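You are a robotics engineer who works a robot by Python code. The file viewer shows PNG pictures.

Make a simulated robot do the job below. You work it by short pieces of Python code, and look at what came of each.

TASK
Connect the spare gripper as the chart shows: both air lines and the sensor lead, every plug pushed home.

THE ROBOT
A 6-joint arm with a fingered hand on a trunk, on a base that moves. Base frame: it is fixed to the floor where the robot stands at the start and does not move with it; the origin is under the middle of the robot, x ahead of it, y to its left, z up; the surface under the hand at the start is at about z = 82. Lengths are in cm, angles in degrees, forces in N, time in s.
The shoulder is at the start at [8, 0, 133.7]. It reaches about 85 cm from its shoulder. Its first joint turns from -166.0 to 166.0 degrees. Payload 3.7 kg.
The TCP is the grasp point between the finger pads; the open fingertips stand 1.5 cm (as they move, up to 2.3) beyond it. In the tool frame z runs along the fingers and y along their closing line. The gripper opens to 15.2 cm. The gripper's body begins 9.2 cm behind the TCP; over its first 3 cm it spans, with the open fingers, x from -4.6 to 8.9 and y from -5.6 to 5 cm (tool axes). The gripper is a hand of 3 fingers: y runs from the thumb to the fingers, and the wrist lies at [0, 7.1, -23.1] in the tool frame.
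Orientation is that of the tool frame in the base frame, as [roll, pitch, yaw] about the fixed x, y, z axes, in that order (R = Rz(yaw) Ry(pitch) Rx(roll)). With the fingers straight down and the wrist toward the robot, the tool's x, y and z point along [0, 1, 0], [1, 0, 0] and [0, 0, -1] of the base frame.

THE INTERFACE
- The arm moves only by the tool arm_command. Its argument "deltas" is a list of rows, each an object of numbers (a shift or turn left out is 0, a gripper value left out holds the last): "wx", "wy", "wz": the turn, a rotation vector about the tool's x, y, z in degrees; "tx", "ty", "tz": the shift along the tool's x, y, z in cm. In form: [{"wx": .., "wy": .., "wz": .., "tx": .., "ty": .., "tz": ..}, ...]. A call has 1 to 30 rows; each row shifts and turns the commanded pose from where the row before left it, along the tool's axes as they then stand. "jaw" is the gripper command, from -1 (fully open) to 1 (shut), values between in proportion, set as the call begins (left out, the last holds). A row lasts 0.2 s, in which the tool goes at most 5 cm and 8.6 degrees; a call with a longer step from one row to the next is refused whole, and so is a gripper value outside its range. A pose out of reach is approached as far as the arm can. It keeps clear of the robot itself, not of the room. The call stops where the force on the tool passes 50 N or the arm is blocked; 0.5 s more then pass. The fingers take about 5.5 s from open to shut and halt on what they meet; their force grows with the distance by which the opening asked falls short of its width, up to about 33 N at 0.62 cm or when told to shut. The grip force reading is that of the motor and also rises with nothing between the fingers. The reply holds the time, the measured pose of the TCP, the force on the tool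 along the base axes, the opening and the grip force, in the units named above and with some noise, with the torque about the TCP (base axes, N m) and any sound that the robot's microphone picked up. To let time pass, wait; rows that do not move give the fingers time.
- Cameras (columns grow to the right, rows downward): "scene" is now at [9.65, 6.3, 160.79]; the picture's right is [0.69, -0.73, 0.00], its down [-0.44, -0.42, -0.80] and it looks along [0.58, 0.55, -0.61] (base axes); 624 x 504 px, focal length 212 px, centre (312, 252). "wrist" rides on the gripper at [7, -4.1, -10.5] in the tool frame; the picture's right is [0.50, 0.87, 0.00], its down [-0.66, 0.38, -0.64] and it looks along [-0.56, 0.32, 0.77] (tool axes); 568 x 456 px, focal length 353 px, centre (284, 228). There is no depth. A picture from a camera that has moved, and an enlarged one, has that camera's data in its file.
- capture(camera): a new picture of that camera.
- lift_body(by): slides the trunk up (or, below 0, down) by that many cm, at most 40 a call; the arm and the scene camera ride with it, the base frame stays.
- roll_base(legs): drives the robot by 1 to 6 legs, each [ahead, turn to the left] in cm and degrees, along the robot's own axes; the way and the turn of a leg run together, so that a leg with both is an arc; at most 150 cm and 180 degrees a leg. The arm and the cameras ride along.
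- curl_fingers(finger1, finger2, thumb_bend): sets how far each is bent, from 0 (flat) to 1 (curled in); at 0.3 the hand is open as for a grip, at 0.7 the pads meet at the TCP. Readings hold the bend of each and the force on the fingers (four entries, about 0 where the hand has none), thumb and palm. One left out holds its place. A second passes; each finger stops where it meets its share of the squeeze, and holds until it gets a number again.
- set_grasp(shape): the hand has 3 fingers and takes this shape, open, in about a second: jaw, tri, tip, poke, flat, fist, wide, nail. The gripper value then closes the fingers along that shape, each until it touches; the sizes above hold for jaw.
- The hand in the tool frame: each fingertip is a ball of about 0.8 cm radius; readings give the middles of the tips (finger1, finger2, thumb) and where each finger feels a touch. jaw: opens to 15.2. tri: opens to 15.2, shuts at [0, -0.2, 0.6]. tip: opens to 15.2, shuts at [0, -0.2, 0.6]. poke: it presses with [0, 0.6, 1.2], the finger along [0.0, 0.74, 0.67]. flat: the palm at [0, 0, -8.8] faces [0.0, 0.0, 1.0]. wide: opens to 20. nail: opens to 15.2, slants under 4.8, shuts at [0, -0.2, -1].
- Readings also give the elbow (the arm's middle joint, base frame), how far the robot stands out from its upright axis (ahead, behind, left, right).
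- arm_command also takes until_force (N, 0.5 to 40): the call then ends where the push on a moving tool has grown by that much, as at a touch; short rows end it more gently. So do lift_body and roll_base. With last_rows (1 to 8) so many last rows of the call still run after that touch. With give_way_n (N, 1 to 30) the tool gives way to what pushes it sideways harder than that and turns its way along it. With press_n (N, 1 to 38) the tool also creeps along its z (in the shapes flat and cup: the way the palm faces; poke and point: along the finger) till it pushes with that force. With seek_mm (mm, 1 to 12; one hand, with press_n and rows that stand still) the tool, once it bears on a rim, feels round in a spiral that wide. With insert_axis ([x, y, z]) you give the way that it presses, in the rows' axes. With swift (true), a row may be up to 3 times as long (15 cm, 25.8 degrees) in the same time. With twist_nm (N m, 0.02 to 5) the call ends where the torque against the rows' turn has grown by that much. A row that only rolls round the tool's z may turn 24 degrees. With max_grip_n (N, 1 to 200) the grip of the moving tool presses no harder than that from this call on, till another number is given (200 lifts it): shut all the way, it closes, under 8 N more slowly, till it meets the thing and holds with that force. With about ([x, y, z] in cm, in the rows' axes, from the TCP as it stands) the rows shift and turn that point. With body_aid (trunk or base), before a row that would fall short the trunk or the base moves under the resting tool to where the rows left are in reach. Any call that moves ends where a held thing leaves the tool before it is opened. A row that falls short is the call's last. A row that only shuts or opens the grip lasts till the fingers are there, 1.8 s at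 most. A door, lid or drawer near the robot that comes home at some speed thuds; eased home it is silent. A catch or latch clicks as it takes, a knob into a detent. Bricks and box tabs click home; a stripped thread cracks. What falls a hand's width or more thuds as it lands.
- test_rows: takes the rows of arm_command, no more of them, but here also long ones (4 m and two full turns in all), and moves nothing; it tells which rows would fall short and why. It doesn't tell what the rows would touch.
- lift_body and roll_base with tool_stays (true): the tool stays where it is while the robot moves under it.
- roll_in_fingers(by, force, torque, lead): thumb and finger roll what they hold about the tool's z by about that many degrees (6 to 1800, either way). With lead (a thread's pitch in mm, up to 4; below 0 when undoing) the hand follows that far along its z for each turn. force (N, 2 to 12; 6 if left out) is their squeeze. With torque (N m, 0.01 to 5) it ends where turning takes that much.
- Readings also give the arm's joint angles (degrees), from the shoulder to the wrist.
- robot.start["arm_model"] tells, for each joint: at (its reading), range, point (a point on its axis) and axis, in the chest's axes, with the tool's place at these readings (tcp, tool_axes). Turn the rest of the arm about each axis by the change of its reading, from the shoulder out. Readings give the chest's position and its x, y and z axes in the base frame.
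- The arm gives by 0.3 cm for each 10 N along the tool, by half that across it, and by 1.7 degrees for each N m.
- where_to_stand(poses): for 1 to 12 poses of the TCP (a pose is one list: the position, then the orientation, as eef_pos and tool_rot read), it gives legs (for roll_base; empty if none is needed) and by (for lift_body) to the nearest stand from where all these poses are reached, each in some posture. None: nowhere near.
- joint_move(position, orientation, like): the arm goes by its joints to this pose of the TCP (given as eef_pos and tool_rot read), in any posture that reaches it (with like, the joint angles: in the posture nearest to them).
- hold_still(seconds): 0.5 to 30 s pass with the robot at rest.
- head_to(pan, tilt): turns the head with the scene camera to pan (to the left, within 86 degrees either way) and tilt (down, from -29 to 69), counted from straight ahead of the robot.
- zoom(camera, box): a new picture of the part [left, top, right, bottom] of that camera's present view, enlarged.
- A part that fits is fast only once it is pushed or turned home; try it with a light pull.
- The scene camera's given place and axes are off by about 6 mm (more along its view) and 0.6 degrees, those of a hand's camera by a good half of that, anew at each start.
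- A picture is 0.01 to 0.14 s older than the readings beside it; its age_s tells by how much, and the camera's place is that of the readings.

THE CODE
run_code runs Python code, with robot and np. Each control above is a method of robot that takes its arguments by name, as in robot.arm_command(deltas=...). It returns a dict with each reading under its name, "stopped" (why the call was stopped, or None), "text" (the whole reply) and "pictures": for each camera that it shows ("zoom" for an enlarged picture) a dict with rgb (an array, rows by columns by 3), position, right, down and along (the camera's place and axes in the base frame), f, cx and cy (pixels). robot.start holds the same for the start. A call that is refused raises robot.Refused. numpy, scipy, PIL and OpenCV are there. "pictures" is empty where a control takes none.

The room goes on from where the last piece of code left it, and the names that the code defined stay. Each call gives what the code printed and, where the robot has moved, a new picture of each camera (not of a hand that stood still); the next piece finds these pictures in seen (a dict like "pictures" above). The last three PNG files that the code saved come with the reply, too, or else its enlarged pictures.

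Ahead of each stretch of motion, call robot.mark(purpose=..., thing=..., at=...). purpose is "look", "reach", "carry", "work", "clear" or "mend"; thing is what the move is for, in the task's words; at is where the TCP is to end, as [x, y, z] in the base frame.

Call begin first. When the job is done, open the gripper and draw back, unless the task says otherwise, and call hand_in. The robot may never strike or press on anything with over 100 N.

Request:
begin()

```text
The code runs in /workdir/runs/start0.
time: 0.0
eef_pos: [51.28, 31.15, 98.79]
tool_rot: [-179.9, 0.2, 89.9]
wrist_force: [0.4, 0.6, -0.6]
moment: [-0.01, 0.02, -0.02]
width: 15.17
gripper_force: 0.1
shape: jaw
bend: [0.3, 0.3, 0.3]
finger forces: [0.1, 0.1, 0.0, 0.0, 0.1, 0.1]
fingertips: [[7.2, 4.18, 0.54], [-7.32, 4.18, 0.53], [0.01, -8.45, 0.62]]
joint angles: [-31.7, 77.6, 0.0, 2.3, 21.7, -113.9, 34.5]
elbow: [37.03, 17.87, 129.89]
trunk travel left (down, up): [-69.8, 14.2]
robot x, y, heading: [-0.07, -0.08, 0.1]
stands out: [64.5, 26.8, 40.7, 30.4]
chest position: [0.13, -0.02, 133.76]
chest axes: [[1.0, 0.0, 0.0], [0.0, 1.0, -0.0001], [0.0, 0.0001, 1.0]]
head pan, tilt: [43.4, 37.3]
at 0 s; pictures: scene, wrist
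```

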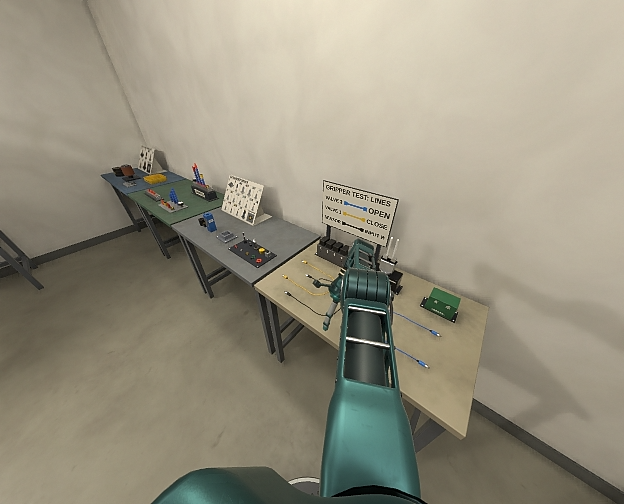

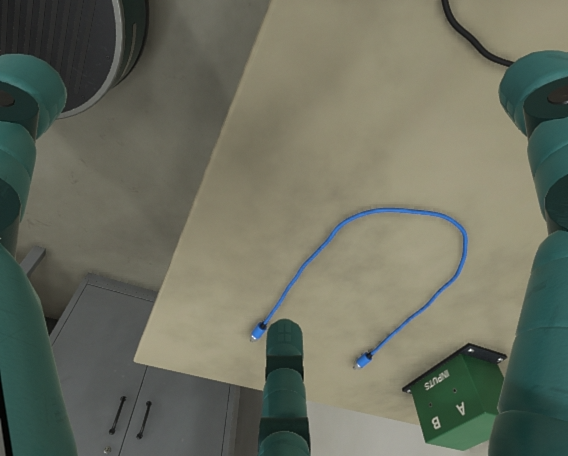

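```python
print(robot.start['text'])
print(robot.start['arm_model'])
for k,v in robot.start['pictures'].items():
    print(k,{a:b for a,b in v.items() if a!='rgb'})
z1=robot.zoom(camera='scene',box=[310,170,414,254])
z2=robot.zoom(camera='scene',box=[270,230,374,314])
z3=robot.zoom(camera='scene',box=[370,230,474,330])
```

```text
time: 0.0
eef_pos: [51.28, 31.15, 98.79]
tool_rot: [-179.9, 0.2, 89.9]
wrist_force: [0.4, 0.6, -0.6]
moment: [-0.01, 0.02, -0.02]
width: 15.17
gripper_force: 0.1
shape: jaw
bend: [0.3, 0.3, 0.3]
finger forces: [0.1, 0.1, 0.0, 0.0, 0.1, 0.1]
fingertips: [[7.2, 4.18, 0.54], [-7.32, 4.18, 0.53], [0.01, -8.45, 0.62]]
joint angles: [-31.7, 77.6, 0.0, 2.3, 21.7, -113.9, 34.5]
elbow: [37.03, 17.87, 129.89]
trunk travel left (down, up): [-69.8, 14.2]
robot x, y, heading: [-0.07, -0.08, 0.1]
stands out: [64.5, 26.8, 40.7, 30.4]
chest position: [0.13, -0.02, 133.76]
chest axes: [[1.0, 0.0, 0.0], [0.0, 1.0, -0.0001], [0.0, 0.0001, 1.0]]
head pan, tilt: [43.4, 37.3]
{'at': [-31.75, 77.61, 0.0, 2.29, 21.7, -113.9, 34.51], 'range': [[-164.0, 164.0], [-66.0, 124.0], [0.0, 0.0], [2.0, 147.0], [-164.0, 164.0], [-115.0, 55.0], [-172.0, 172.0]], 'point': [[7.99, -0.02, 9.83], [7.99, -0.02, 0.01], [16.5, 5.25, -2.19], [36.98, 17.92, -3.89], [43.47, 21.94, -8.81], [58.37, 31.16, -11.93], [53.86, 31.15, -17.29]], 'axis': [[0.0, 0.0001, -1.0], [0.5262, -0.8504, -0.0001], [0.0, 0.0, 0.0], [0.5262, -0.8504, -0.0001], [0.8372, 0.5181, -0.1753], [0.4337, -0.8242, -0.3641], [-0.6437, -0.0007, -0.7652]], 'slides': [False, False, False, False, False, False, False], 'tcp': [51.27, 31.14, -34.98], 'tool_axes': [[-0.0002, 1.0, -0.0007], [1.0, 0.0002, -0.0013], [-0.0013, -0.0007, -1.0]]}
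scene {'position': array([  9.65,   6.3 , 160.79]), 'right': array([ 6.866e-01, -7.270e-01,  1.000e-04]), 'down': array([-0.4408, -0.4163, -0.7952]), 'along': array([ 0.5782,  0.546 , -0.6063]), 'f': 212.0, 'cx': 312.0, 'cy': 252.0, 'age_s': 0.038}
wrist {'position': array([ 47.3 ,  38.29, 109.31]), 'right': array([ 0.8665,  0.4992, -0.002 ]), 'down': array([ 0.3829, -0.662 ,  0.6443]), 'along': array([ 0.3203, -0.5591, -0.7648]), 'f': 352.8, 'cx': 284.0, 'cy': 228.0, 'age_s': 0.034}
at 0 s; pictures: 002_zoom.png, 003_zoom.png, 004_zoom.png
```

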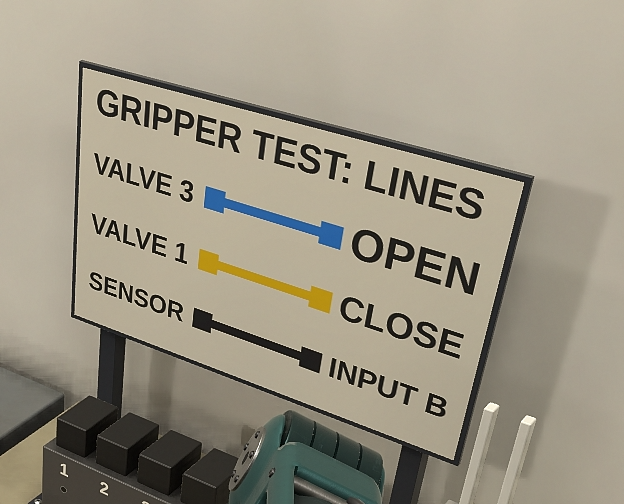

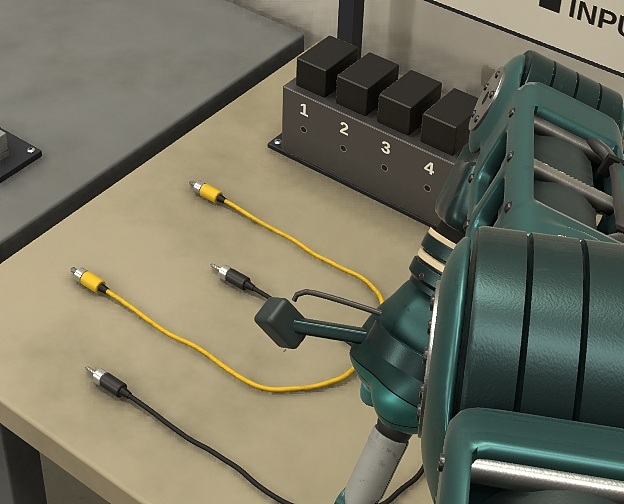

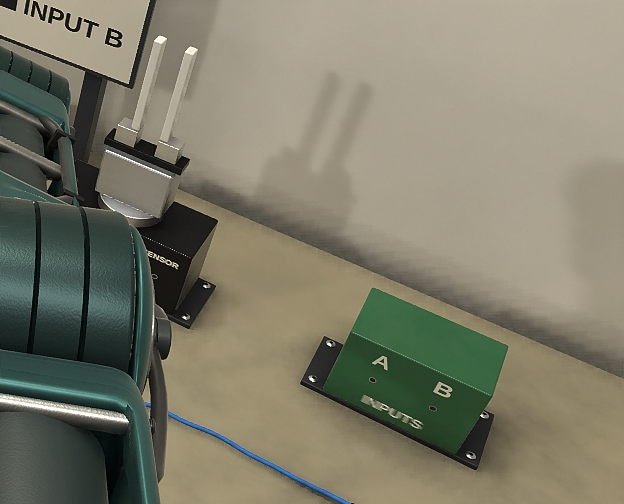

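```python
from PIL import Image, ImageDraw
from scipy.spatial.transform import Rotation as Rot
np.set_printoptions(precision=3,suppress=True)
def ray(p,u,v):
    d=np.array(p['along'])+np.array(p['right'])*(u-p['cx'])/p['f']+np.array(p['down'])*(v-p['cy'])/p['f']
    return np.array(p['position'],float),d/np.linalg.norm(d)
def onz(p,u,v,z):
    o,d=ray(p,u,v); return o+d*(z-o[2])/d[2]
def onplane(p,u,v,p0,n):
    o,d=ray(p,u,v); return o+d*np.dot(np.array(p0)-o,n)/np.dot(d,n)
def proj(p,X):
    d=np.array(X)-p['position']; z=d@p['along']
    return np.array([p['cx']+p['f']*(d@p['right'])/z,p['cy']+p['f']*(d@p['down'])/z])
def tri(rays):
    A=np.zeros((3,3));b=np.zeros(3)
    for o,d in rays:
        M=np.eye(3)-np.outer(d,d);A+=M;b+=M@o
    X=np.linalg.solve(A,b)
    return X,[np.linalg.norm(np.cross(X-o,d)) for o,d in rays]
Z2=z2['pictures']['zoom'];Z3=z3['pictures']['zoom'];S0=robot.start['pictures']['scene'];W0=robot.start['pictures']['wrist']
print({a:b for a,b in Z2.items() if a!='rgb'})
for n,uv in dict(y1tip=(192,183),y1back=(222,200),y2tip=(72,270),y2back=(105,289),k1tip=(212,265),k1back=(250,285),k2tip=(86,368),k2back=(128,394)).items():
    print(n,onz(Z2,*uv,82.7))
print('valve base',onz(Z2,268,146,82),onz(Z2,430,226,82))
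print('green base',onz(Z3,301,384,82),onz(Z3,477,470,82),onz(Z3,190,328,82))
print('table',[onz(S0,*uv,82) for uv in [(254,286),(466,436),(489,307),(320,238)]])
print('blue',[onz(S0,*uv,82.7) for uv in [(440,336),(429,368)]],[onz(W0,*uv,82.7) for uv in [(356,367),(252,341)]])
print('table corner',tri([ray(S0,466,436),ray(W0,134,361)]))
z4=robot.zoom(camera='scene',box=[390,310,462,382])
z5=robot.zoom(camera='wrist',box=[230,290,390,390])
z6=robot.zoom(camera='wrist',box=[390,330,520,456])
```

```text
{'position': array([  9.65,   6.3 , 160.79]), 'right': array([ 0.687, -0.727,  0.   ]), 'down': array([-0.441, -0.416, -0.795]), 'along': array([ 0.578,  0.546, -0.606]), 'f': 1272.3, 'cx': 252.0, 'cy': 132.0, 'age_s': 0.038}
y1tip [74.276 75.264 82.7  ]
y1back [74.458 71.402 82.7  ]
y2tip [58.501 74.37  82.7  ]
y2back [58.922 70.443 82.7  ]
k1tip [67.477 65.804 82.7  ]
k1back [67.958 61.601 82.7  ]
k2tip [51.797 64.688 82.7  ]
k2back [52.293 60.16  82.7  ]
valve base [84.204 74.487 82.   ] [85.674 55.293 82.   ]
green base [88.947 13.11  82.   ] [90.139 -1.211 82.   ] [88.302 23.466 82.   ]
table [array([43.97 , 79.107, 82.   ]), array([ 51.851, -14.572,  82.   ]), array([110.217, -10.086,  82.   ]), array([99.742, 83.991, 82.   ])]
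blue [array([78.991,  1.393, 82.7  ]), array([63.337,  0.075, 82.7  ])] [array([81.02 ,  0.925, 82.7  ]), array([64.667, -0.626, 82.7  ])]
table corner (array([ 52.066, -14.613,  82.152]), [np.float64(0.2656047676447947), np.float64(0.265604767644795)])
at 0 s; pictures: 005_zoom.png, 006_zoom.png, 007_zoom.png
```

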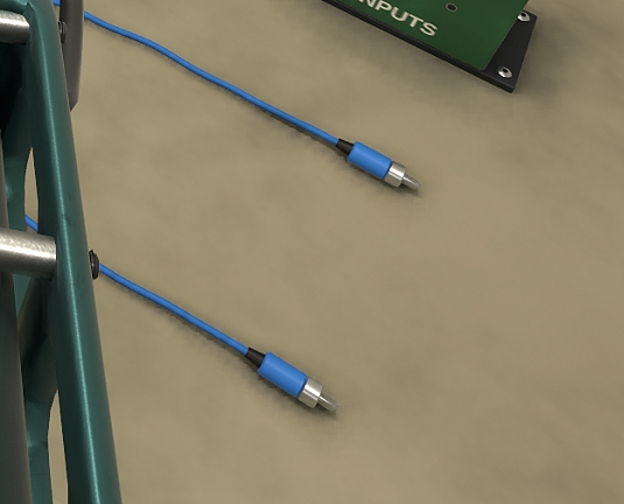

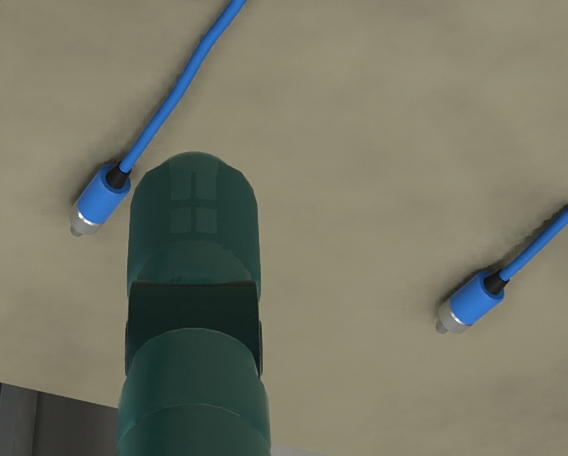

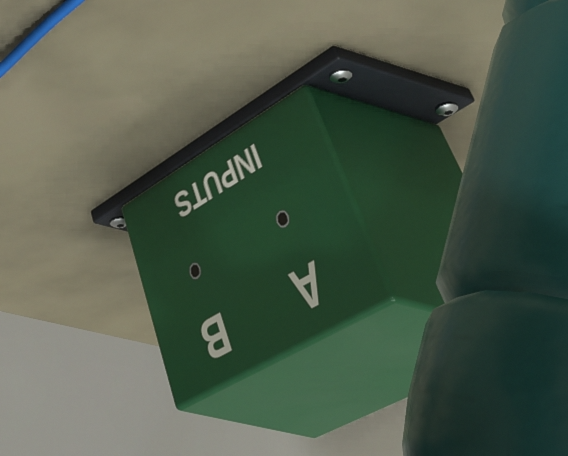

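```python
Z4=z4['pictures']['zoom'];Z5=z5['pictures']['zoom'];Z6=z6['pictures']['zoom']
for n,a,b in [('b1 tip',(418,186),(440,329)),('b1 back',(338,143),(503,277)),('b2 tip',(335,408),(75,233)),('b2 back',(248,352),(124,168))]:
    print(n,tri([ray(Z4,*a),ray(Z5,*b)]),onz(Z4,*a,82.7),onz(Z5,*b,82.7))
print('A',tri([ray(Z3,373,380),ray(Z6,282,218)]))
print('B',tri([ray(Z3,432.5,408.5),ray(Z6,195,271)]))
print('plate',tri([ray(Z3,301,381),ray(Z6,334,50)]),tri([ray(Z3,477,466),ray(Z6,93,220)]))
print('top',tri([ray(Z3,352,330),ray(Z6,393,299)]),tri([ray(Z3,491,395),ray(Z6,177,408)]))
a=robot.zoom(camera='scene',box=[305,265,375,335])
b=robot.zoom(camera='scene',box=[412,354,436,374])
c=robot.zoom(camera='scene',box=[240,270,490,504])
```

```text
b1 tip (array([79.798,  1.107, 82.838]), [np.float64(0.6703601046805568), np.float64(0.6703601046805757)]) [79.043  0.988 82.7  ] [81.013  0.436 82.7  ]
b1 back (array([79.548,  5.443, 82.772]), [np.float64(0.687596639850614), np.float64(0.687596639850656)]) [78.716  5.297 82.7  ] [80.699  4.947 82.7  ]
b2 tip (array([63.846, -0.047, 82.878]), [np.float64(0.543126817801857), np.float64(0.5431268178018496)]) [63.309 -0.025 82.7  ] [64.609 -0.772 82.7  ]
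b2 back (array([63.665,  4.265, 82.716]), [np.float64(0.4934699761747883), np.float64(0.4934699761747815)]) [63.078  4.286 82.7  ] [64.259  3.869 82.7  ]
A (array([89.909,  8.689, 86.698]), [np.float64(0.7555088741763987), np.float64(0.7555088741764018)])
B (array([90.197,  3.974, 86.771]), [np.float64(0.7652519239888385), np.float64(0.7652519239888464)])
plate (array([89.735, 13.504, 82.444]), [np.float64(0.68240605145527), np.float64(0.6824060514552992)]) (array([90.78 , -0.851, 82.712]), [np.float64(0.6966485159752752), np.float64(0.6966485159752961)])
top (array([89.735, 11.773, 90.754]), [np.float64(0.6767482698116688), np.float64(0.6767482698116739)]) (array([90.496,  1.1  , 90.742]), [np.float64(0.7068882852301471), np.float64(0.7068882852301567)])
at 0 s; pictures: 008_zoom.png, 009_zoom.png, 010_zoom.png
```

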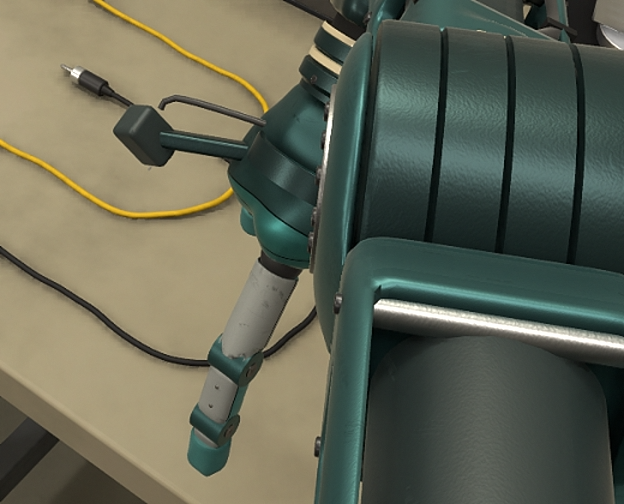

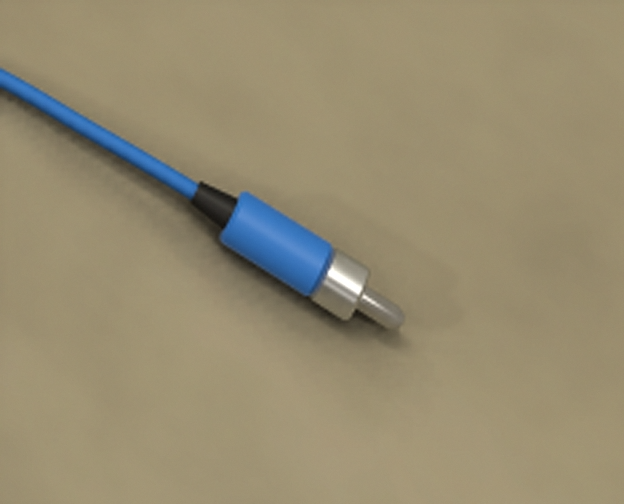

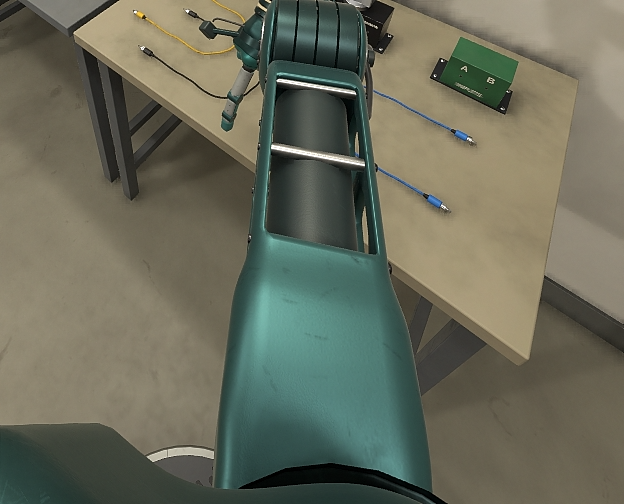

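```python
Zp=b['pictures']['zoom']
pts=dict(back=(194,192),rear=(231,216),front=(322,272),collar=(358,293),tip=(404,321),s1=(290,219),s2=(262,268))
P={k:onz(Zp,*v,82.7) for k,v in pts.items()}
for k in P: print(k,P[k])
AM=robot.start['arm_model']
Q0=np.array(AM['at']);PT=np.array(AM['point']);AX=np.array(AM['axis']);RG=np.array(AM['range'])
JI=[0,1,3,4,5,6]
T0=np.array(AM['tcp']);R0=np.array(AM['tool_axes']).T
def fk(q,full=False):
    R=np.eye(3);t=np.zeros(3);ps=[];axs=[]
    for i in JI:
        a=AX[i]/np.linalg.norm(AX[i])
        ps.append(R@PT[i]+t);axs.append(R@a)
        Ri=Rot.from_rotvec(a*np.radians(q[i]-Q0[i])).as_matrix()
        t=t+R@(PT[i]-Ri@PT[i]);R=R@Ri
    if full: return R@T0+t,R@R0,np.array(ps),np.array(axs)
    return R@T0+t,R@R0
def ik(p,R,q,it=60):
    q=np.array(q,float)
    for _ in range(it):
        pp,RR,ps,axs=fk(q,True)
        e=np.r_[p-pp,20*Rot.from_matrix(R@RR.T).as_rotvec()]
        if np.linalg.norm(e)<0.01: break
        J=np.vstack([np.cross(axs,pp-ps).T,20*axs.T])
        dq=np.linalg.solve(J.T@J+0.05*np.eye(6),J.T@e)
        m=np.abs(dq).max()
        if m>0.2: dq*=0.2/m
        q[JI]+=np.degrees(dq); q=np.clip(q,RG[:,0],RG[:,1])
    return q,np.linalg.norm(e)
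def Rz(a): return Rot.from_euler('z',a,degrees=True).as_matrix()
def Rgrasp(head,t,az=30):
    t=np.radians(t);a=np.radians(az)
    z=np.array([np.sin(t),0,-np.cos(t)]);f=np.array([np.cos(t),0,np.sin(t)]);s=np.array([0,-1.,0])
    return Rz(head)@np.c_[np.cos(a)*f-np.sin(a)*s,np.sin(a)*f+np.cos(a)*s,z]
def Rof(r): return Rot.from_euler('xyz',r['tool_rot'],degrees=True).as_matrix()
def interp(p0,Ra,p1,Rb,n):
    rv=Rot.from_matrix(Ra.T@Rb).as_rotvec()
    return [(p0+(p1-p0)*s,Ra@Rot.from_rotvec(rv*s).as_matrix()) for s in np.arange(1,n+1)/n]
seq=[('b1',(79.6,4,83.5),-87),('OPEN',(85,36,87.5),5),('b2',(63.7,3,83.5),-87),('V3',(83,63,87.5),5),('y1',(74.5,72.5,83.5),93),('V1',(82.5,70,87.5),5),('y2',(58.8,72,83.5),96),('CLOSE',(85.5,31,87.5),5),('k1',(67.8,63,83.5),96),('SENS',(86,26,87.5),5),('k2',(52,61.5,83.5),96),('B',(88,4,87.5),5)]
def sim(base,hd,cz,t,az,q):
    C=np.array([base[0],base[1],cz]);RC=Rz(hd)
    prev=None
    for n,p,h in seq:
        p=RC.T@(np.array(p,float)-C);R=RC.T@Rgrasp(h,t,az)
        if prev is None: prev=fk(q)
        me=0;mj=0;m6=999
        for pp,RR in interp(*prev,p,R,20):
            q2,e=ik(pp,RR,q);me=max(me,e);mj=max(mj,np.abs(q2-q).max());q=q2;m6=min(m6,abs(q[5]))
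        print(n,np.round(q[JI]),'err %.2f maxerr %.2f step %.0f min6 %.0f'%(e,me,mj,m6))
for az in (30,-90):
  for cz in (120,108):
    print(az,cz);sim((25,33),5,cz,50,az,Q0+np.array([0,0,0,5,0,0,0]))
```

```text
back [63.033  4.354 82.7  ]
rear [63.073  3.531 82.7  ]
front [63.237  1.569 82.7  ]
collar [63.326  0.815 82.7  ]
tip [63.413 -0.146 82.7  ]
s1 [63.922  2.535 82.7  ]
s2 [62.404  2.576 82.7  ]
30 120
b1 [  22.   38.   83.  -10.  -79. -172.] err 29.00 maxerr 82.29 step 192 min6 79
OPEN [  13.   22.  111.   42. -109.   54.] err 0.00 maxerr 12.11 step 216 min6 109
b2 [ 38.   5. 126.   1. -89.  99.] err 0.00 maxerr 16.91 step 55 min6 89
V3 [-27.  28. 101.  19. -90.  78.] err 0.00 maxerr 7.19 step 89 min6 90
y1 [ -21.   48.   53.   41. -115.   -7.] err 2.56 maxerr 8.15 step 71 min6 115
V1 [-35.  33.  91.  14. -84.  83.] err 0.00 maxerr 6.08 step 51 min6 84
y2 [ -29.   24.   99.   53. -115.   17.] err 9.13 maxerr 13.71 step 54 min6 115
CLOSE [  20.   24.  107.   45. -111.   49.] err 0.00 maxerr 13.08 step 55 min6 111
k1 [ -11.   30.   91.   51. -115.    0.] err 14.86 maxerr 15.82 step 71 min6 115
SENS [  27.   27.  102.   47. -113.   43.] err 0.00 maxerr 14.11 step 45 min6 113
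k2 [ -15.    8.  127.   68. -115.   24.] err 17.43 maxerr 19.05 step 59 min6 115
B [  48.   51.   56.   45. -111.   12.] err 0.00 maxerr 18.55 step 77 min6 111
30 108
b1 [  22.   50.   88.  -10.  -97. -172.] err 30.17 maxerr 82.09 step 192 min6 88
OPEN [  13.   37.  118.   50. -115.   72.] err 5.12 maxerr 14.87 step 217 min6 115
b2 [  38.   22.  138.    1. -115.   99.] err 1.21 maxerr 26.29 step 61 min6 115
V3 [ -27.   41.  108.   20. -109.   85.] err 0.00 maxerr 8.76 step 100 min6 109
y1 [ -20.   54.   68.   53. -115.   11.] err 11.17 maxerr 12.60 step 77 min6 115
V1 [ -35.   45.   98.   14. -102.   87.] err 0.00 maxerr 7.39 step 32 min6 102
y2 [ -27.   36.  109.   76. -115.   45.] err 14.98 maxerr 17.45 step 60 min6 115
CLOSE [  20.   38.  115.   54. -115.   67.] err 5.72 maxerr 15.99 step 64 min6 115
k1 [  -8.   42.   98.   79. -115.   31.] err 20.60 maxerr 20.71 step 77 min6 115
SENS [  27.   41.  109.   56. -115.   62.] err 6.16 maxerr 17.10 step 52 min6 115
k2 [ -15.   27.  132.  107. -115.   70.] err 17.41 maxerr 21.22 step 66 min6 115
B [  48.   59.   65.   51. -115.   26.] err 4.34 maxerr 21.40 step 82 min6 115
-90 120
b1 [  -7.  124.    2.  164. -115. -172.] err 92.14 maxerr 125.86 step 193 min6 33
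OPEN [   4.    4.  118.    8.  -33. -172.] err 5.74 maxerr 65.75 step 43 min6 33
b2 [-135.   -6.   12.  164. -115. -166.] err 79.85 maxerr 110.50 step 150 min6 25
V3 [ -39.   18.   98.  -62.  -46. -127.] err 0.00 maxerr 79.89 step 130 min6 32
y1 [ -11.   62.   15.   95.  -76. -172.] err 45.90 maxerr 57.04 step 191 min6 76
V1 [ -46.   26.   84.  -71.  -50. -117.] err 0.00 maxerr 57.28 step 46 min6 32
y2 [ -22.   15.  104.   79.  -72. -172.] err 26.07 maxerr 56.63 step 198 min6 72
CLOSE [  14.    6.  117.   25.  -36. -172.] err 10.95 maxerr 54.32 step 83 min6 36
k1 [  -5.   26.   86.   88.  -86. -172.] err 29.01 maxerr 78.66 step 207 min6 86
SENS [  24.   10.  115.   38.  -41. -172.] err 14.86 maxerr 54.13 step 64 min6 41
k2 [-10. -11. 125.  86. -82. 113.] err 0.00 maxerr 9.08 step 218 min6 82
B [ 49.  29.  79.  74. -51. 114.] err 0.00 maxerr 10.34 step 75 min6 51
-90 108
b1 [-142.  -16.    9.  164. -115. -172.] err 86.62 maxerr 91.19 step 200 min6 69
OPEN [   4.   17.  132.    5.  -59. -172.] err 4.08 maxerr 96.02 step 140 min6 59
b2 [-161.  124.    2.   -4.   55.   18.] err 121.87 maxerr 138.36 step 209 min6 55
V3 [-40. 124.   2.   5.  55. 172.] err 84.96 maxerr 139.84 step 47 min6 55
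y1 [-14.  33.  90. -99.  55. -55.] err 11.34 maxerr 112.07 step 114 min6 53
V1 [ -43.   24.  141. -164.   55.   26.] err 38.63 maxerr 67.18 step 48 min6 53
y2 [ -22.   14.  124. -106.   55.  -40.] err 11.24 maxerr 70.85 step 130 min6 55
CLOSE [  14.   18.  130. -164.   55.   -8.] err 2.14 maxerr 68.24 step 65 min6 55
k1 [  1.  21. 111. -89.  55. -48.] err 19.43 maxerr 73.93 step 99 min6 55
SENS [  22.   20.  126. -154.   55.  -14.] err 2.25 maxerr 69.31 step 58 min6 55
k2 [-35.   0. 147. 164.  55. -64.] err 42.98 maxerr 77.97 step 163 min6 55
B [ 46.  25. 140. 164.  55. -27.] err 40.23 maxerr 58.89 step 77 min6 55
at 0 s; pictures: none, as the robot has not moved
```

```python
def margin(q):
    m=np.minimum(q-RG[:,0],RG[:,1]-q)[JI]; m[2]-=15; return m.min()
def evalstand(base,hd,cz,t,az=30,verbose=False):
    C=np.array([base[0],base[1],cz]);RC=Rz(hd);ms=[]
    for n,p,h in seq:
        p=RC.T@(np.array(p,float)-C);R=RC.T@Rgrasp(h,t,az)
        q,e=ik(p,R,np.array([-np.degrees(np.arctan2(p[1],p[0]-8)),25,0,70,20,-70,60-0.6*h]))
        ms.append(margin(q) if e<0.05 else -20-e)
        if verbose: print(n,np.round(q[JI]),round(e,2),'elbow',RC@fk(q,True)[2][2]+C)
    return np.array(ms)
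for cz in (128,134,140):
  for bx in (15,20,25,30):
    for by in (28,34):
      print(cz,bx,by,np.round(evalstand((bx,by),5,cz,50)))
```

```text
128 15 28 [ 35.  31.  32.  35. -29.   3.   9.  29. -22.  27. -26. -23.]
128 15 34 [ 27.  27.  37.  47. -27.  34. -21.  26.   3.  25. -31. -25.]
128 20 28 [ 50.  26.  22.  48. -26.  37.   3.  23.   0.  20. -26.  14.]
128 20 34 [ 49.  22.  27.  42. -23.  49. -23.  19. -24.  18. -31. -23.]
128 25 28 [ 45.  22.  14.  44. -22.  51.   1.  19. -23.  15. -26.  12.]
128 25 34 [ 50.  17.  19.  38.  10.  44. -23.  14. -28.  12. -31.  14.]
128 30 28 [ 33.  19.   6.  38.  10.  47.   2.  15. -25.  11. -24.   5.]
128 30 34 [ 38.  14.  12.  29.   1.  39. -23.  10. -29.   7. -29.   7.]
134 15 28 [  8.  41.  44.  13. -30. -23. -21.  39. -24.  36. -20. -25.]
134 15 34 [-21.  37.  49.  33. -29.  12.  12.  36. -23.  28. -24. -28.]
134 20 28 [ 40.  36.  33.  40. -26.  17.  15.  32. -20.  30. -21. -22.]
134 20 34 [ 33.  31.  39.  52. -26.  40.   6.  28.   7.  27. -25. -25.]
134 25 28 [ 50.  32.  25.  55. -24.  40.  11.  28.   6.  25. -20.  23.]
134 25 34 [ 52.  27.  30.  49. -22.  55.   4.  23. -21.  21. -24. -22.]
134 30 28 [ 45.  29.  18.  48. -21.  53.  11.  25.   1.  21.   3.  14.]
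134 30 34 [ 50.  24.  24.  39.  14.  49.   4.  19. -23.  16. -22.  19.]
140 15 28 [-24.  26.  51. -23. -32. -27. -24.  21. -27.   8.  11. -28.]
140 15 34 [-24.  23.  51. -20. -30. -24. -22.  11. -26. -21.   5. -30.]
140 20 28 [ 13.  46.  47.  18. -29. -23. -21.  43. -24.  40.   9. -25.]
140 20 34 [-21.  42.  53.  36. -28.  16.  20.  39. -22.  32.   3. -27.]
140 25 28 [ 40.  42.  39.  40. -27.  16.  25.  38. -20.  35.  10. -21.]
140 25 34 [ 32.  37.  44.  52. -25.  39.  15.  33.  14.  31.   3. -25.]
140 30 28 [ 49.  40.  32.  54. -24.  37.  22.  35.  14.  30.  13.  23.]
140 30 34 [ 49.  34.  37.  51. -22.  53.  15.  29.   7.  25.   6. -22.]
at 0 s; pictures: none, as the robot has not moved
```

```python
last=robot.start
LOG=[]
def show(r):
    for k in ['time','eef_pos','tool_rot','wrist_force','moment','width','gripper_force','bend','finger forces','fingertips','joint angles','chest position','robot x, y, heading','stopped']:
        if k in r: print(k,r[k])
    for l in r['text'].split('\n'):
        if l.split(':')[0] not in ['time','eef_pos','tool_rot','wrist_force','moment','width','gripper_force','bend','finger forces','fingertips','joint angles','chest position','robot x, y, heading','shape','elbow','trunk travel left (down, up)','stands out','chest axes','head pan, tilt']: print('>>',l)
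def rows_from(poses,p=None,R=None):
    if p is None: p=np.array(last['eef_pos'],float);R=Rof(last)
    rows=[]
    for pp,RR in poses:
        t=R.T@(pp-p);w=np.degrees(Rot.from_matrix(R.T@RR).as_rotvec())
        rows.append(dict(tx=float(t[0]),ty=float(t[1]),tz=float(t[2]),wx=float(w[0]),wy=float(w[1]),wz=float(w[2])));p,R=pp,RR
    return rows
def check(poses,r=None,verbose=True):
    r=r or last
    C=np.array(r['chest position']);RC=np.array(r['chest axes']).T;q=np.array(r['joint angles'])
    for pp,RR in poses:
        q,e=ik(RC.T@(pp-C),RC.T@RR,q)
        if verbose: print(pp,np.round(q[JI]),round(e,2))
    return q
p0=np.array(last['eef_pos']);p1=np.array([62,8,93.])
N=22;poses=[]
for s in np.arange(1,N+1)/N:
    poses.append((p0+(p1-p0)*s,Rgrasp(60-146*s,48*(1-(1-s)**1.6))))
check(poses)
rows=rows_from(poses)
print(max(np.linalg.norm([r['wx'],r['wy'],r['wz']]) for r in rows))
print(robot.test_rows(deltas=rows)['text'])
print(list(last.keys()))
```

```text
[51.767 30.098 98.527] [ -29.   90.   13.  164. -100. -161.] 74.07
[52.255 29.045 98.264] [ -26.   82.   13.  154. -115. -172.] 62.56
[52.742 27.993 98.   ] [ -23.   79.   13.  145. -115. -172.] 61.35
[53.229 26.941 97.737] [ -20.   79.   13.  134. -115. -172.] 60.53
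[53.716 25.889 97.474] [ -19.   80.   13.  117. -115. -172.] 58.92
[54.204 24.836 97.211] [ -21.   82.   13.   79. -115. -172.] 53.97
[54.691 23.784 96.948] [ -31.   55.   62.   33. -101. -172.] 40.82
[55.178 22.732 96.685] [ -29.   53.   66.   31. -101. -172.] 39.41
[55.665 21.68  96.421] [ -29.   49.   74.   28. -100. -172.] 37.61
[56.153 20.627 96.158] [ -28.   45.   80.   24.  -98. -172.] 36.05
[56.64  19.575 95.895] [ -28.   42.   84.   19.  -96. -172.] 34.55
[57.127 18.523 95.632] [ -28.   40.   86.   14.  -93. -172.] 33.04
[57.615 17.47  95.369] [ -29.   38.   87.    9.  -90. -172.] 31.44
[58.102 16.418 95.105] [ -29.   37.   87.    4.  -87. -172.] 29.71
[58.589 15.366 94.842] [ -29.   36.   86.   -2.  -84. -172.] 27.81
[59.076 14.314 94.579] [ -29.   35.   84.   -7.  -81. -172.] 25.74
[59.564 13.261 94.316] [ -29.   35.   81.  -13.  -79. -172.] 23.51
[60.051 12.209 94.053] [ -29.   36.   77.  -18.  -77. -172.] 21.15
[60.538 11.157 93.79 ] [ -29.   37.   72.  -23.  -76. -172.] 18.67
[61.025 10.105 93.526] [ -28.   39.   67.  -27.  -75. -172.] 16.1
[61.513  9.052 93.263] [ -27.   41.   60.  -31.  -74. -172.] 13.45
[62.  8. 93.] [ -26.   44.   52.  -34.  -73. -172.] 10.69
7.492880296089228
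would fall short: row 1, 2, 3, 4, 5, 6, 7, 8, 9, 10, 11, 12, 13, 14, 15, 16, 18, 21, 22 (row 1: joint 3, 5 at its end (1 is at the shoulder); short by 1.1 cm and 7.0 degrees; another posture of the arm reaches the last pose; with body_aid the robot looks for a place from which the rows are in reach)
fingertips at the last pose, as now bent (base frame): [[62.5, 1.9, 98.7], [54.6, 9.9, 89.3], [69.1, 10.9, 89.3]]
['stopped', 'text', 'time', 'eef_pos', 'tool_rot', 'wrist_force', 'moment', 'width', 'gripper_force', 'shape', 'bend', 'finger forces', 'fingertips', 'joint angles', 'elbow', 'trunk travel left (down, up)', 'robot x, y, heading', 'stands out', 'chest position', 'chest axes', 'head pan, tilt', 'pictures', 'arm_model']
at 0 s; pictures: scene, wrist
```

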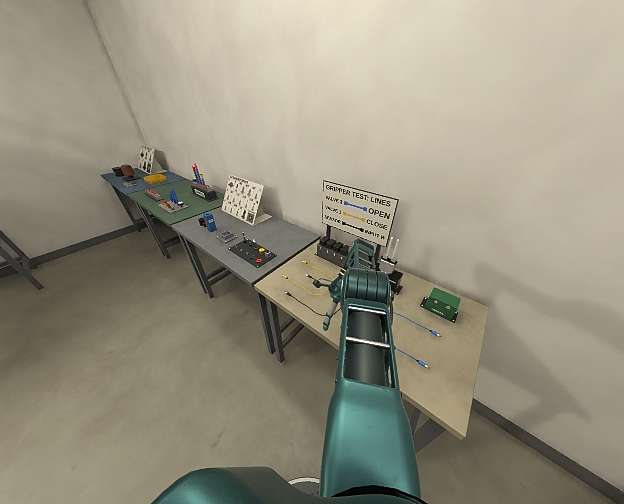

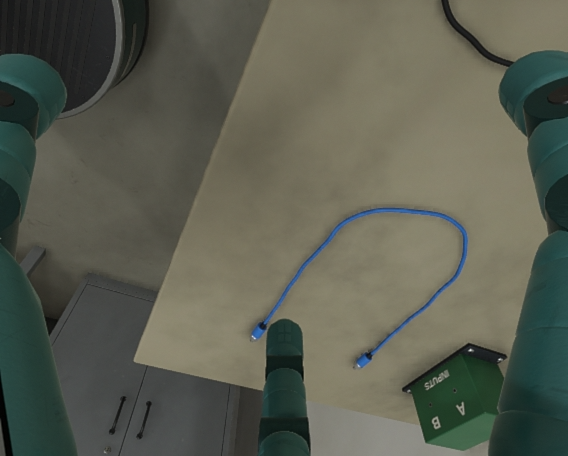

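```python
C=np.array(last['chest position'])
Rt=Rgrasp(-86,48);p1=np.array([62,8,94.])
qt,e=ik(p1-C,Rt,np.array([-30,40,0,50,-30,-70,150.]))
print(qt,e)
for s in np.linspace(0,1,11):
    p,R=fk(Q0+(qt-Q0)*s);tips=(R@np.array(last['fingertips']).T).T+p+C
    print(p+C,tips[:,2].min())
qf=qt.copy()
for (bx,by,hd) in [(0,0,20),(0,0,40.6),(10,8.6,40.6),(20,17,40.6),(30,25.7,40.6)]:
    Cc=np.array([bx,by,133.76]);RC=Rz(hd)
    qf,e=ik(RC.T@(p1-Cc),RC.T@Rt,qf);print(np.round(qf),e,RC@fk(qf,True)[2][2]+Cc)
print(evalstand((30,25.7),40.6,134,48,verbose=True))
```

```text
[-25.554  41.977   0.     58.503 -33.415 -75.856 157.881] 3.39037391748975e-05
[51.4  31.12 98.78] 98.17097799999999
[54.656 27.886 97.02 ] 95.15512415352966
[57.347 24.636 95.98 ] 92.73572964928141
[59.391 21.506 95.467] 90.88304070655246
[60.782 18.608 95.279] 89.55357643458908
[61.591 16.015 95.225] 88.699742857579
[61.943 13.768 95.16 ] 88.2782250828296
[62.001 11.871 94.995] 88.25604483817305
[61.935 10.306 94.709] 88.61358095351278
[61.896  9.032 94.346] 89.34434341859503
[62.  8. 94.] 90.45179155537319
[ -2.  41.   0.  61. -32. -75. 155.] 0.00010557874892372967 [ 30.524  12.24  110.163]
[ 21.  42.   0.  59. -31. -73. 152.] 0.00027739847577275777 [ 29.981  13.578 110.625]
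[ 28.  20.   0.  98. -26. -85. 138.] 0.000169844199988778 [ 30.676  16.997 102.882]
[ 40.   3.   0. 122. -19. -88. 126.] 6.15032701282301e-05 [31.432 22.212 99.876]
[ 65. -10.   0. 136.  -3. -85. 106.] 3.516868740201811e-05 [33.703 31.973 99.555]
b1 [ 59.  15.  82.  -8. -56. 116.] 0.0 elbow [ 47.713  26.932 101.971]
OPEN [ 44.   9.  99.  37. -89.  42.] 0.0 elbow [ 44.887  30.311 100.85 ]
b2 [ 74.  -9. 110.   3. -60.  99.] 0.0 elbow [34.713 31.774 99.734]
V3 [  4.  20.  84.  18. -66.  75.] 0.0 elbow [ 47.84   39.772 103.024]
y1 [ 10.  53.  12.  34. -89. -25.] 1.42 elbow [ 61.321  46.047 116.391]
V1 [ -4.  27.  71.  14. -59.  82.] 0.0 elbow [ 49.495  44.092 105.321]
y2 [  -1.   19.   76.   40. -108.   -1.] 0.0 elbow [ 46.744  40.397 102.813]
CLOSE [ 52.  11.  96.  39. -93.  36.] 0.0 elbow [ 45.814  28.878 101.167]
k1 [  16.   24.   68.   35. -115.  -17.] 0.53 elbow [ 51.556  37.991 104.22 ]
SENS [ 60.  14.  92.  41. -96.  30.] 0.0 elbow [ 47.103  27.101 101.736]
k2 [   6.   -2.  103.   41. -115.   -2.] 1.23 elbow [38.079 32.295 99.783]
B [ 83.  41.  46.  40. -97.  -1.] 0.0 elbow [ 54.623  14.044 110.559]
[ 50.395  26.24   21.833  48.447 -21.418  53.729   7.032  22.102 -20.535
  18.536 -21.23   17.831]
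at 0 s; pictures: none, as the robot has not moved
```

```python
robot.mark(purpose='reach',thing='blue air line plug',at=[62,8,94])
last=robot.joint_move(position=[62,8,94],orientation=[float(x) for x in Rot.from_matrix(Rt).as_euler('xyz',degrees=True)],like=[float(x) for x in qt])
show(last);print(last['stands out'])
def Z(cam,box): return robot.zoom(camera=cam,box=[int(round(x)) for x in box])['pictures']['zoom']
ZA=Z('scene',[345,245,409,305]);ZB=Z('scene',[275,245,405,365])
```

```text
time 3.0
eef_pos [62.04, 8.03, 93.93]
tool_rot [151.0, -40.0, -45.2]
wrist_force [-0.4, -0.7, -0.6]
moment [0.06, 0.0, -0.01]
width 15.17
gripper_force 0.1
bend [0.3, 0.3, 0.3]
finger forces [0.1, 0.0, 0.0, 0.1, 0.0, 0.0]
fingertips [[7.2, 4.18, 0.54], [-7.32, 4.18, 0.53], [0.01, -8.45, 0.62]]
joint angles [-25.5, 42.1, 0.0, 58.4, -33.3, -75.7, 157.7]
chest position [0.14, -0.01, 133.79]
robot x, y, heading [-0.07, -0.08, 0.1]
stopped None
[71.3, 26.8, 30.4, 30.4]
at 3 s; pictures: scene, wrist, 014_zoom.png, 015_zoom.png
```

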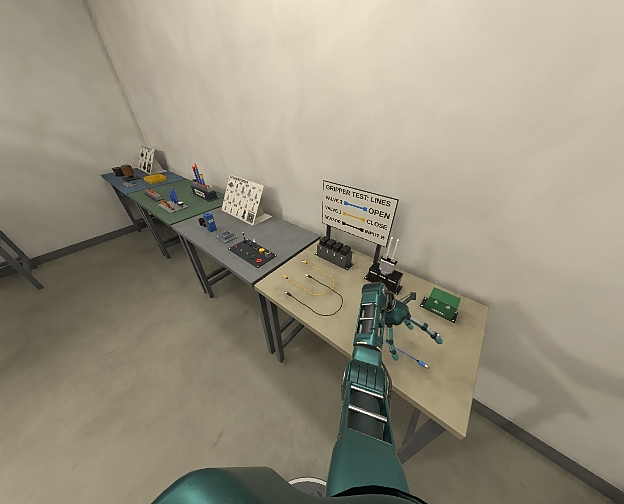

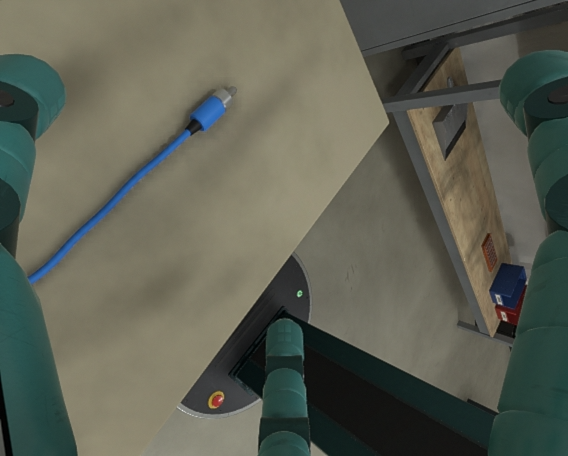

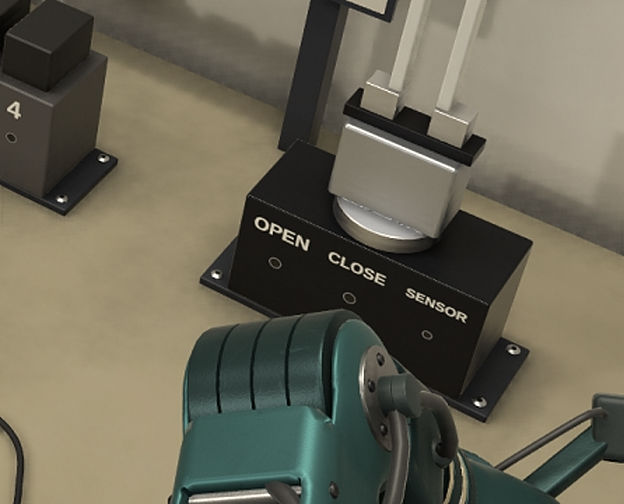

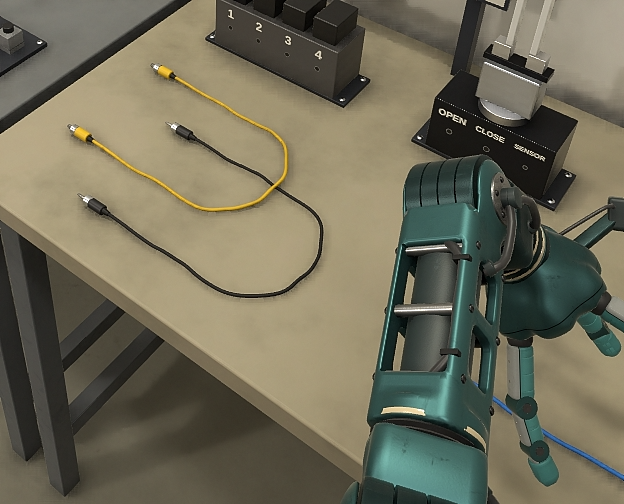

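```python
S1=seen['scene'];W1=seen['wrist'];L1=last
ZC=Z('wrist',[160,230,440,456]);ZD=Z('wrist',[165,70,260,146]);ZE=Z('scene',[305,232,365,280])
for z in (15,20,25,30,35):
    print(z,[onz(W1,*uv,z)[:2] for uv in [(293,253),(310,300),(178,405),(225,417),(256,404),(231,374),(283,307)]])
```

```text
15 [array([ -4.218, -30.545]), array([-25.141, -25.684]), array([-8.093, 27.551]), array([-26.729,  22.497]), array([-35.119,  13.451]), array([-16.953,  11.791]), array([-16.526, -15.665])]
20 [array([ -0.132, -28.066]), array([-19.882, -23.477]), array([-3.79 , 26.773]), array([-21.381,  22.002]), array([-29.3  ,  13.463]), array([-12.153,  11.896]), array([-11.75, -14.02])]
25 [array([  3.953, -25.586]), array([-14.623, -21.27 ]), array([ 0.513, 25.994]), array([-16.033,  21.507]), array([-23.481,  13.475]), array([-7.353, 12.002]), array([ -6.974, -12.375])]
30 [array([  8.039, -23.107]), array([ -9.364, -19.063]), array([ 4.816, 25.216]), array([-10.685,  21.012]), array([-17.663,  13.488]), array([-2.553, 12.107]), array([ -2.198, -10.73 ])]
35 [array([ 12.125, -20.627]), array([ -4.105, -16.856]), array([ 9.119, 24.438]), array([-5.337, 20.517]), array([-11.844,  13.5  ]), array([ 2.247, 12.212]), array([ 2.578, -9.085])]
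at 3 s; pictures: 017_zoom.png, 018_zoom.png, 019_zoom.png
```

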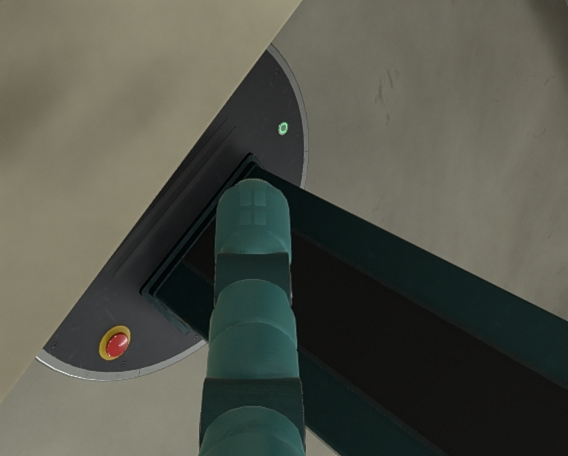

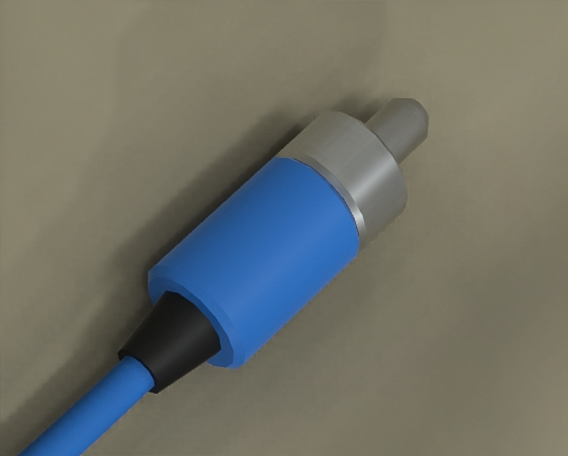

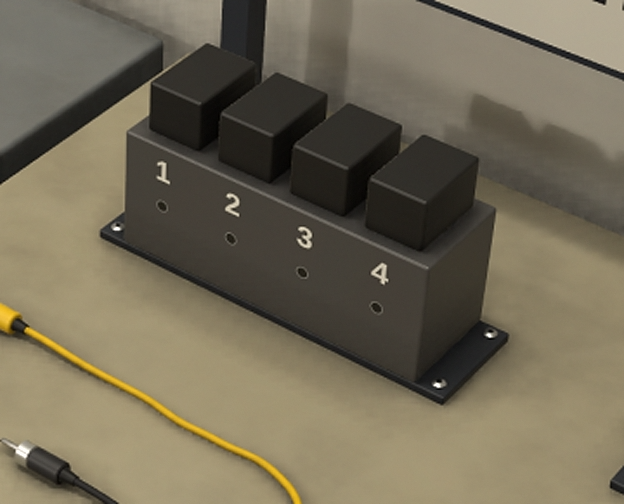

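```python
for cz in (130,134,140,146): print(cz,np.round(evalstand((32,26),39,cz,48)))
robot.mark(purpose='reach',thing='blue air line plug',at=[62,8,94])
last=robot.roll_base(legs=[[0,39],[41.2,0]],tool_stays=True)
show(last)
```

```text
130 [ 37.  18.  11.  37.   9.  46.   1.  14. -25.  11. -24.   7.]
134 [ 45.  25.  19.  44.   8.  54.   7.  21. -21.  17. -20.  14.]
140 [ 55.  35.  33.  57. -23.  44.  18.  31.  10.  26.   9.  10.]
146 [ 33.  46.  49.  41. -26.  20.  23.  41.   1.  37.  20. -23.]
time 17.2
eef_pos [61.43, 7.54, 93.82]
tool_rot [150.9, -40.0, -45.2]
wrist_force [-0.3, -0.8, 0.4]
moment [-0.01, -0.01, 0.01]
width 15.17
gripper_force 0.0
bend [0.3, 0.3, 0.3]
finger forces [0.0, 0.0, 0.0, 0.0, 0.0, 0.0]
fingertips [[7.2, 4.18, 0.54], [-7.32, 4.18, 0.53], [0.01, -8.45, 0.62]]
joint angles [67.3, -13.0, 0.0, 138.5, -0.5, -84.2, 103.3]
chest position [31.23, 25.81, 133.79]
robot x, y, heading [31.04, 25.65, 39.7]
stopped None
at 17 s; pictures: scene, wrist
```

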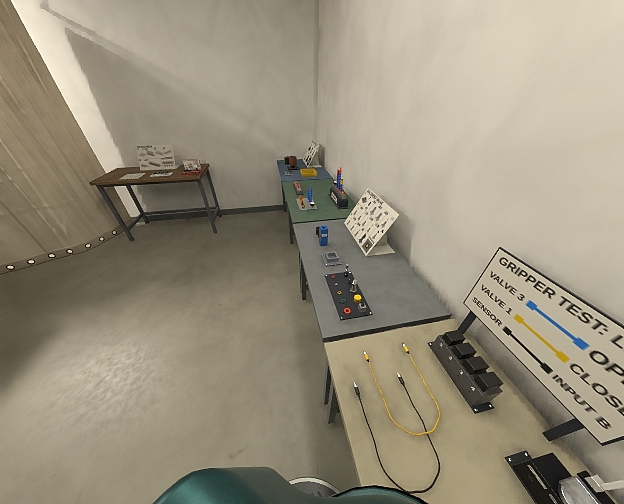

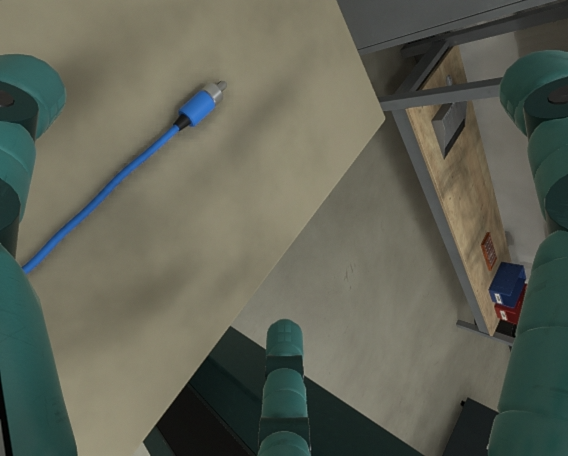

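```python
S2=seen['scene'];W2=seen['wrist'];L2=last
ZF=Z('scene',[340,325,500,455]);ZG=Z('wrist',[153,65,248,141])
robot.mark(purpose='look',thing='plugs and sockets on the bench',at=last['eef_pos'])
last=robot.head_to(pan=-37,tilt=56)
S3=robot.capture(camera='scene')['pictures']['scene']
def ZAt(cam,X,half,pic=None):
    pic=pic or robot.capture(camera=cam)['pictures'][cam]
    u,v=proj(pic,X);H,W=pic['rgb'].shape[:2]
    hv=half*H/W
    u=np.clip(u,half,W-half);v=np.clip(v,hv,H-hv)
    return Z(cam,[u-half,v-hv,u+half,v+hv])
ZH=ZAt('scene',[79.5,3,82.7],26)
print({a:b for a,b in S3.items() if a!='rgb'})
```

```text
{'position': array([ 40.88,  27.9 , 158.08]), 'right': array([ 0.045, -0.999,  0.   ]), 'down': array([-0.829, -0.038, -0.558]), 'along': array([ 0.557,  0.025, -0.83 ]), 'f': 212.0, 'cx': 312.0, 'cy': 252.0, 'age_s': 0.02}
at 19 s; pictures: scene, wrist, 022_zoom.png, 023_zoom.png, 027_zoom.png
```

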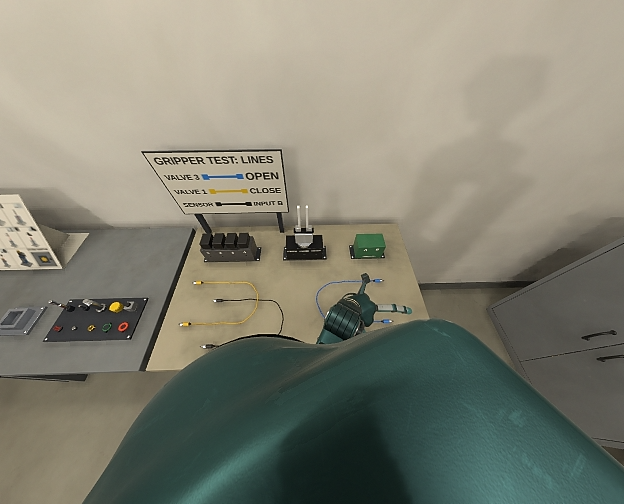

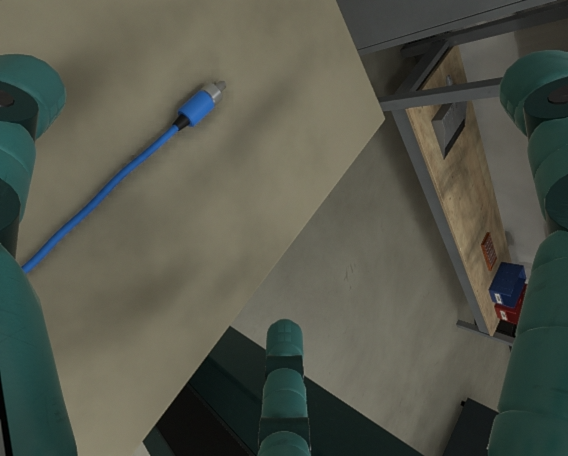

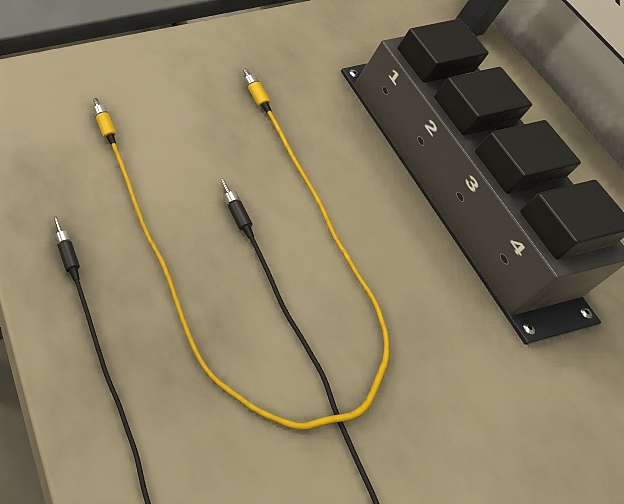

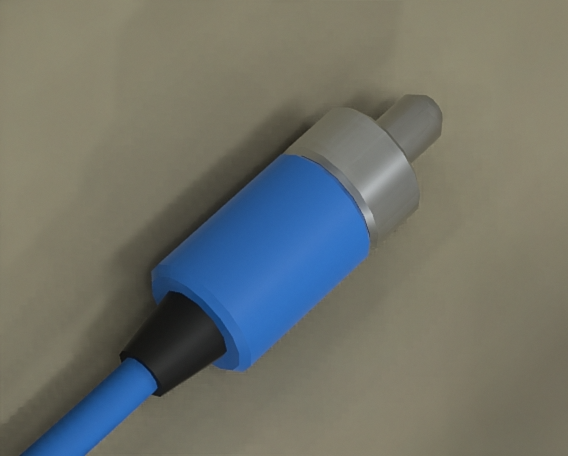

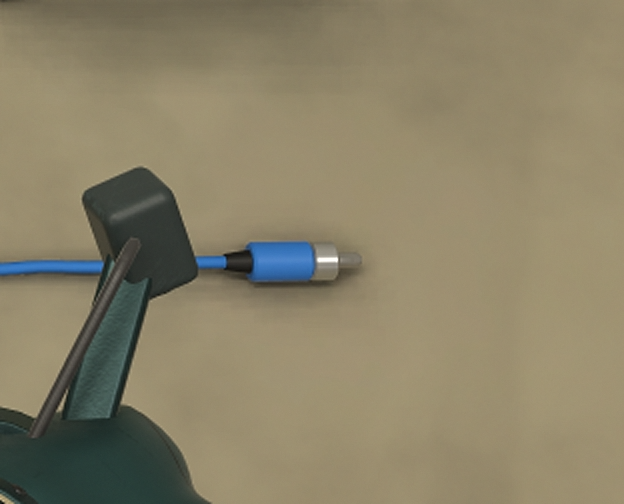

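```python
ZV=ZAt('scene',[85.5,65,86],36);ZGp=ZAt('scene',[88,32,87],30);ZI=ZAt('scene',[90,6,86],30)
for n,uv in dict(back=(225,262),rear=(248,262),front=(314,261.5),collar=(338,261),tip=(362,260),s1=(280,242),s2=(280,282)).items(): print(n,onz(ZH,*uv,82.7))
```

```text
back [78.948  5.771 82.7  ]
rear [78.983  5.019 82.7  ]
front [79.099  2.861 82.7  ]
collar [79.153  2.074 82.7  ]
tip [79.225  1.285 82.7  ]
s1 [79.761  3.882 82.7  ]
s2 [78.307  4.065 82.7  ]
at 19 s; pictures: 030_zoom.png, 032_zoom.png, 034_zoom.png
```

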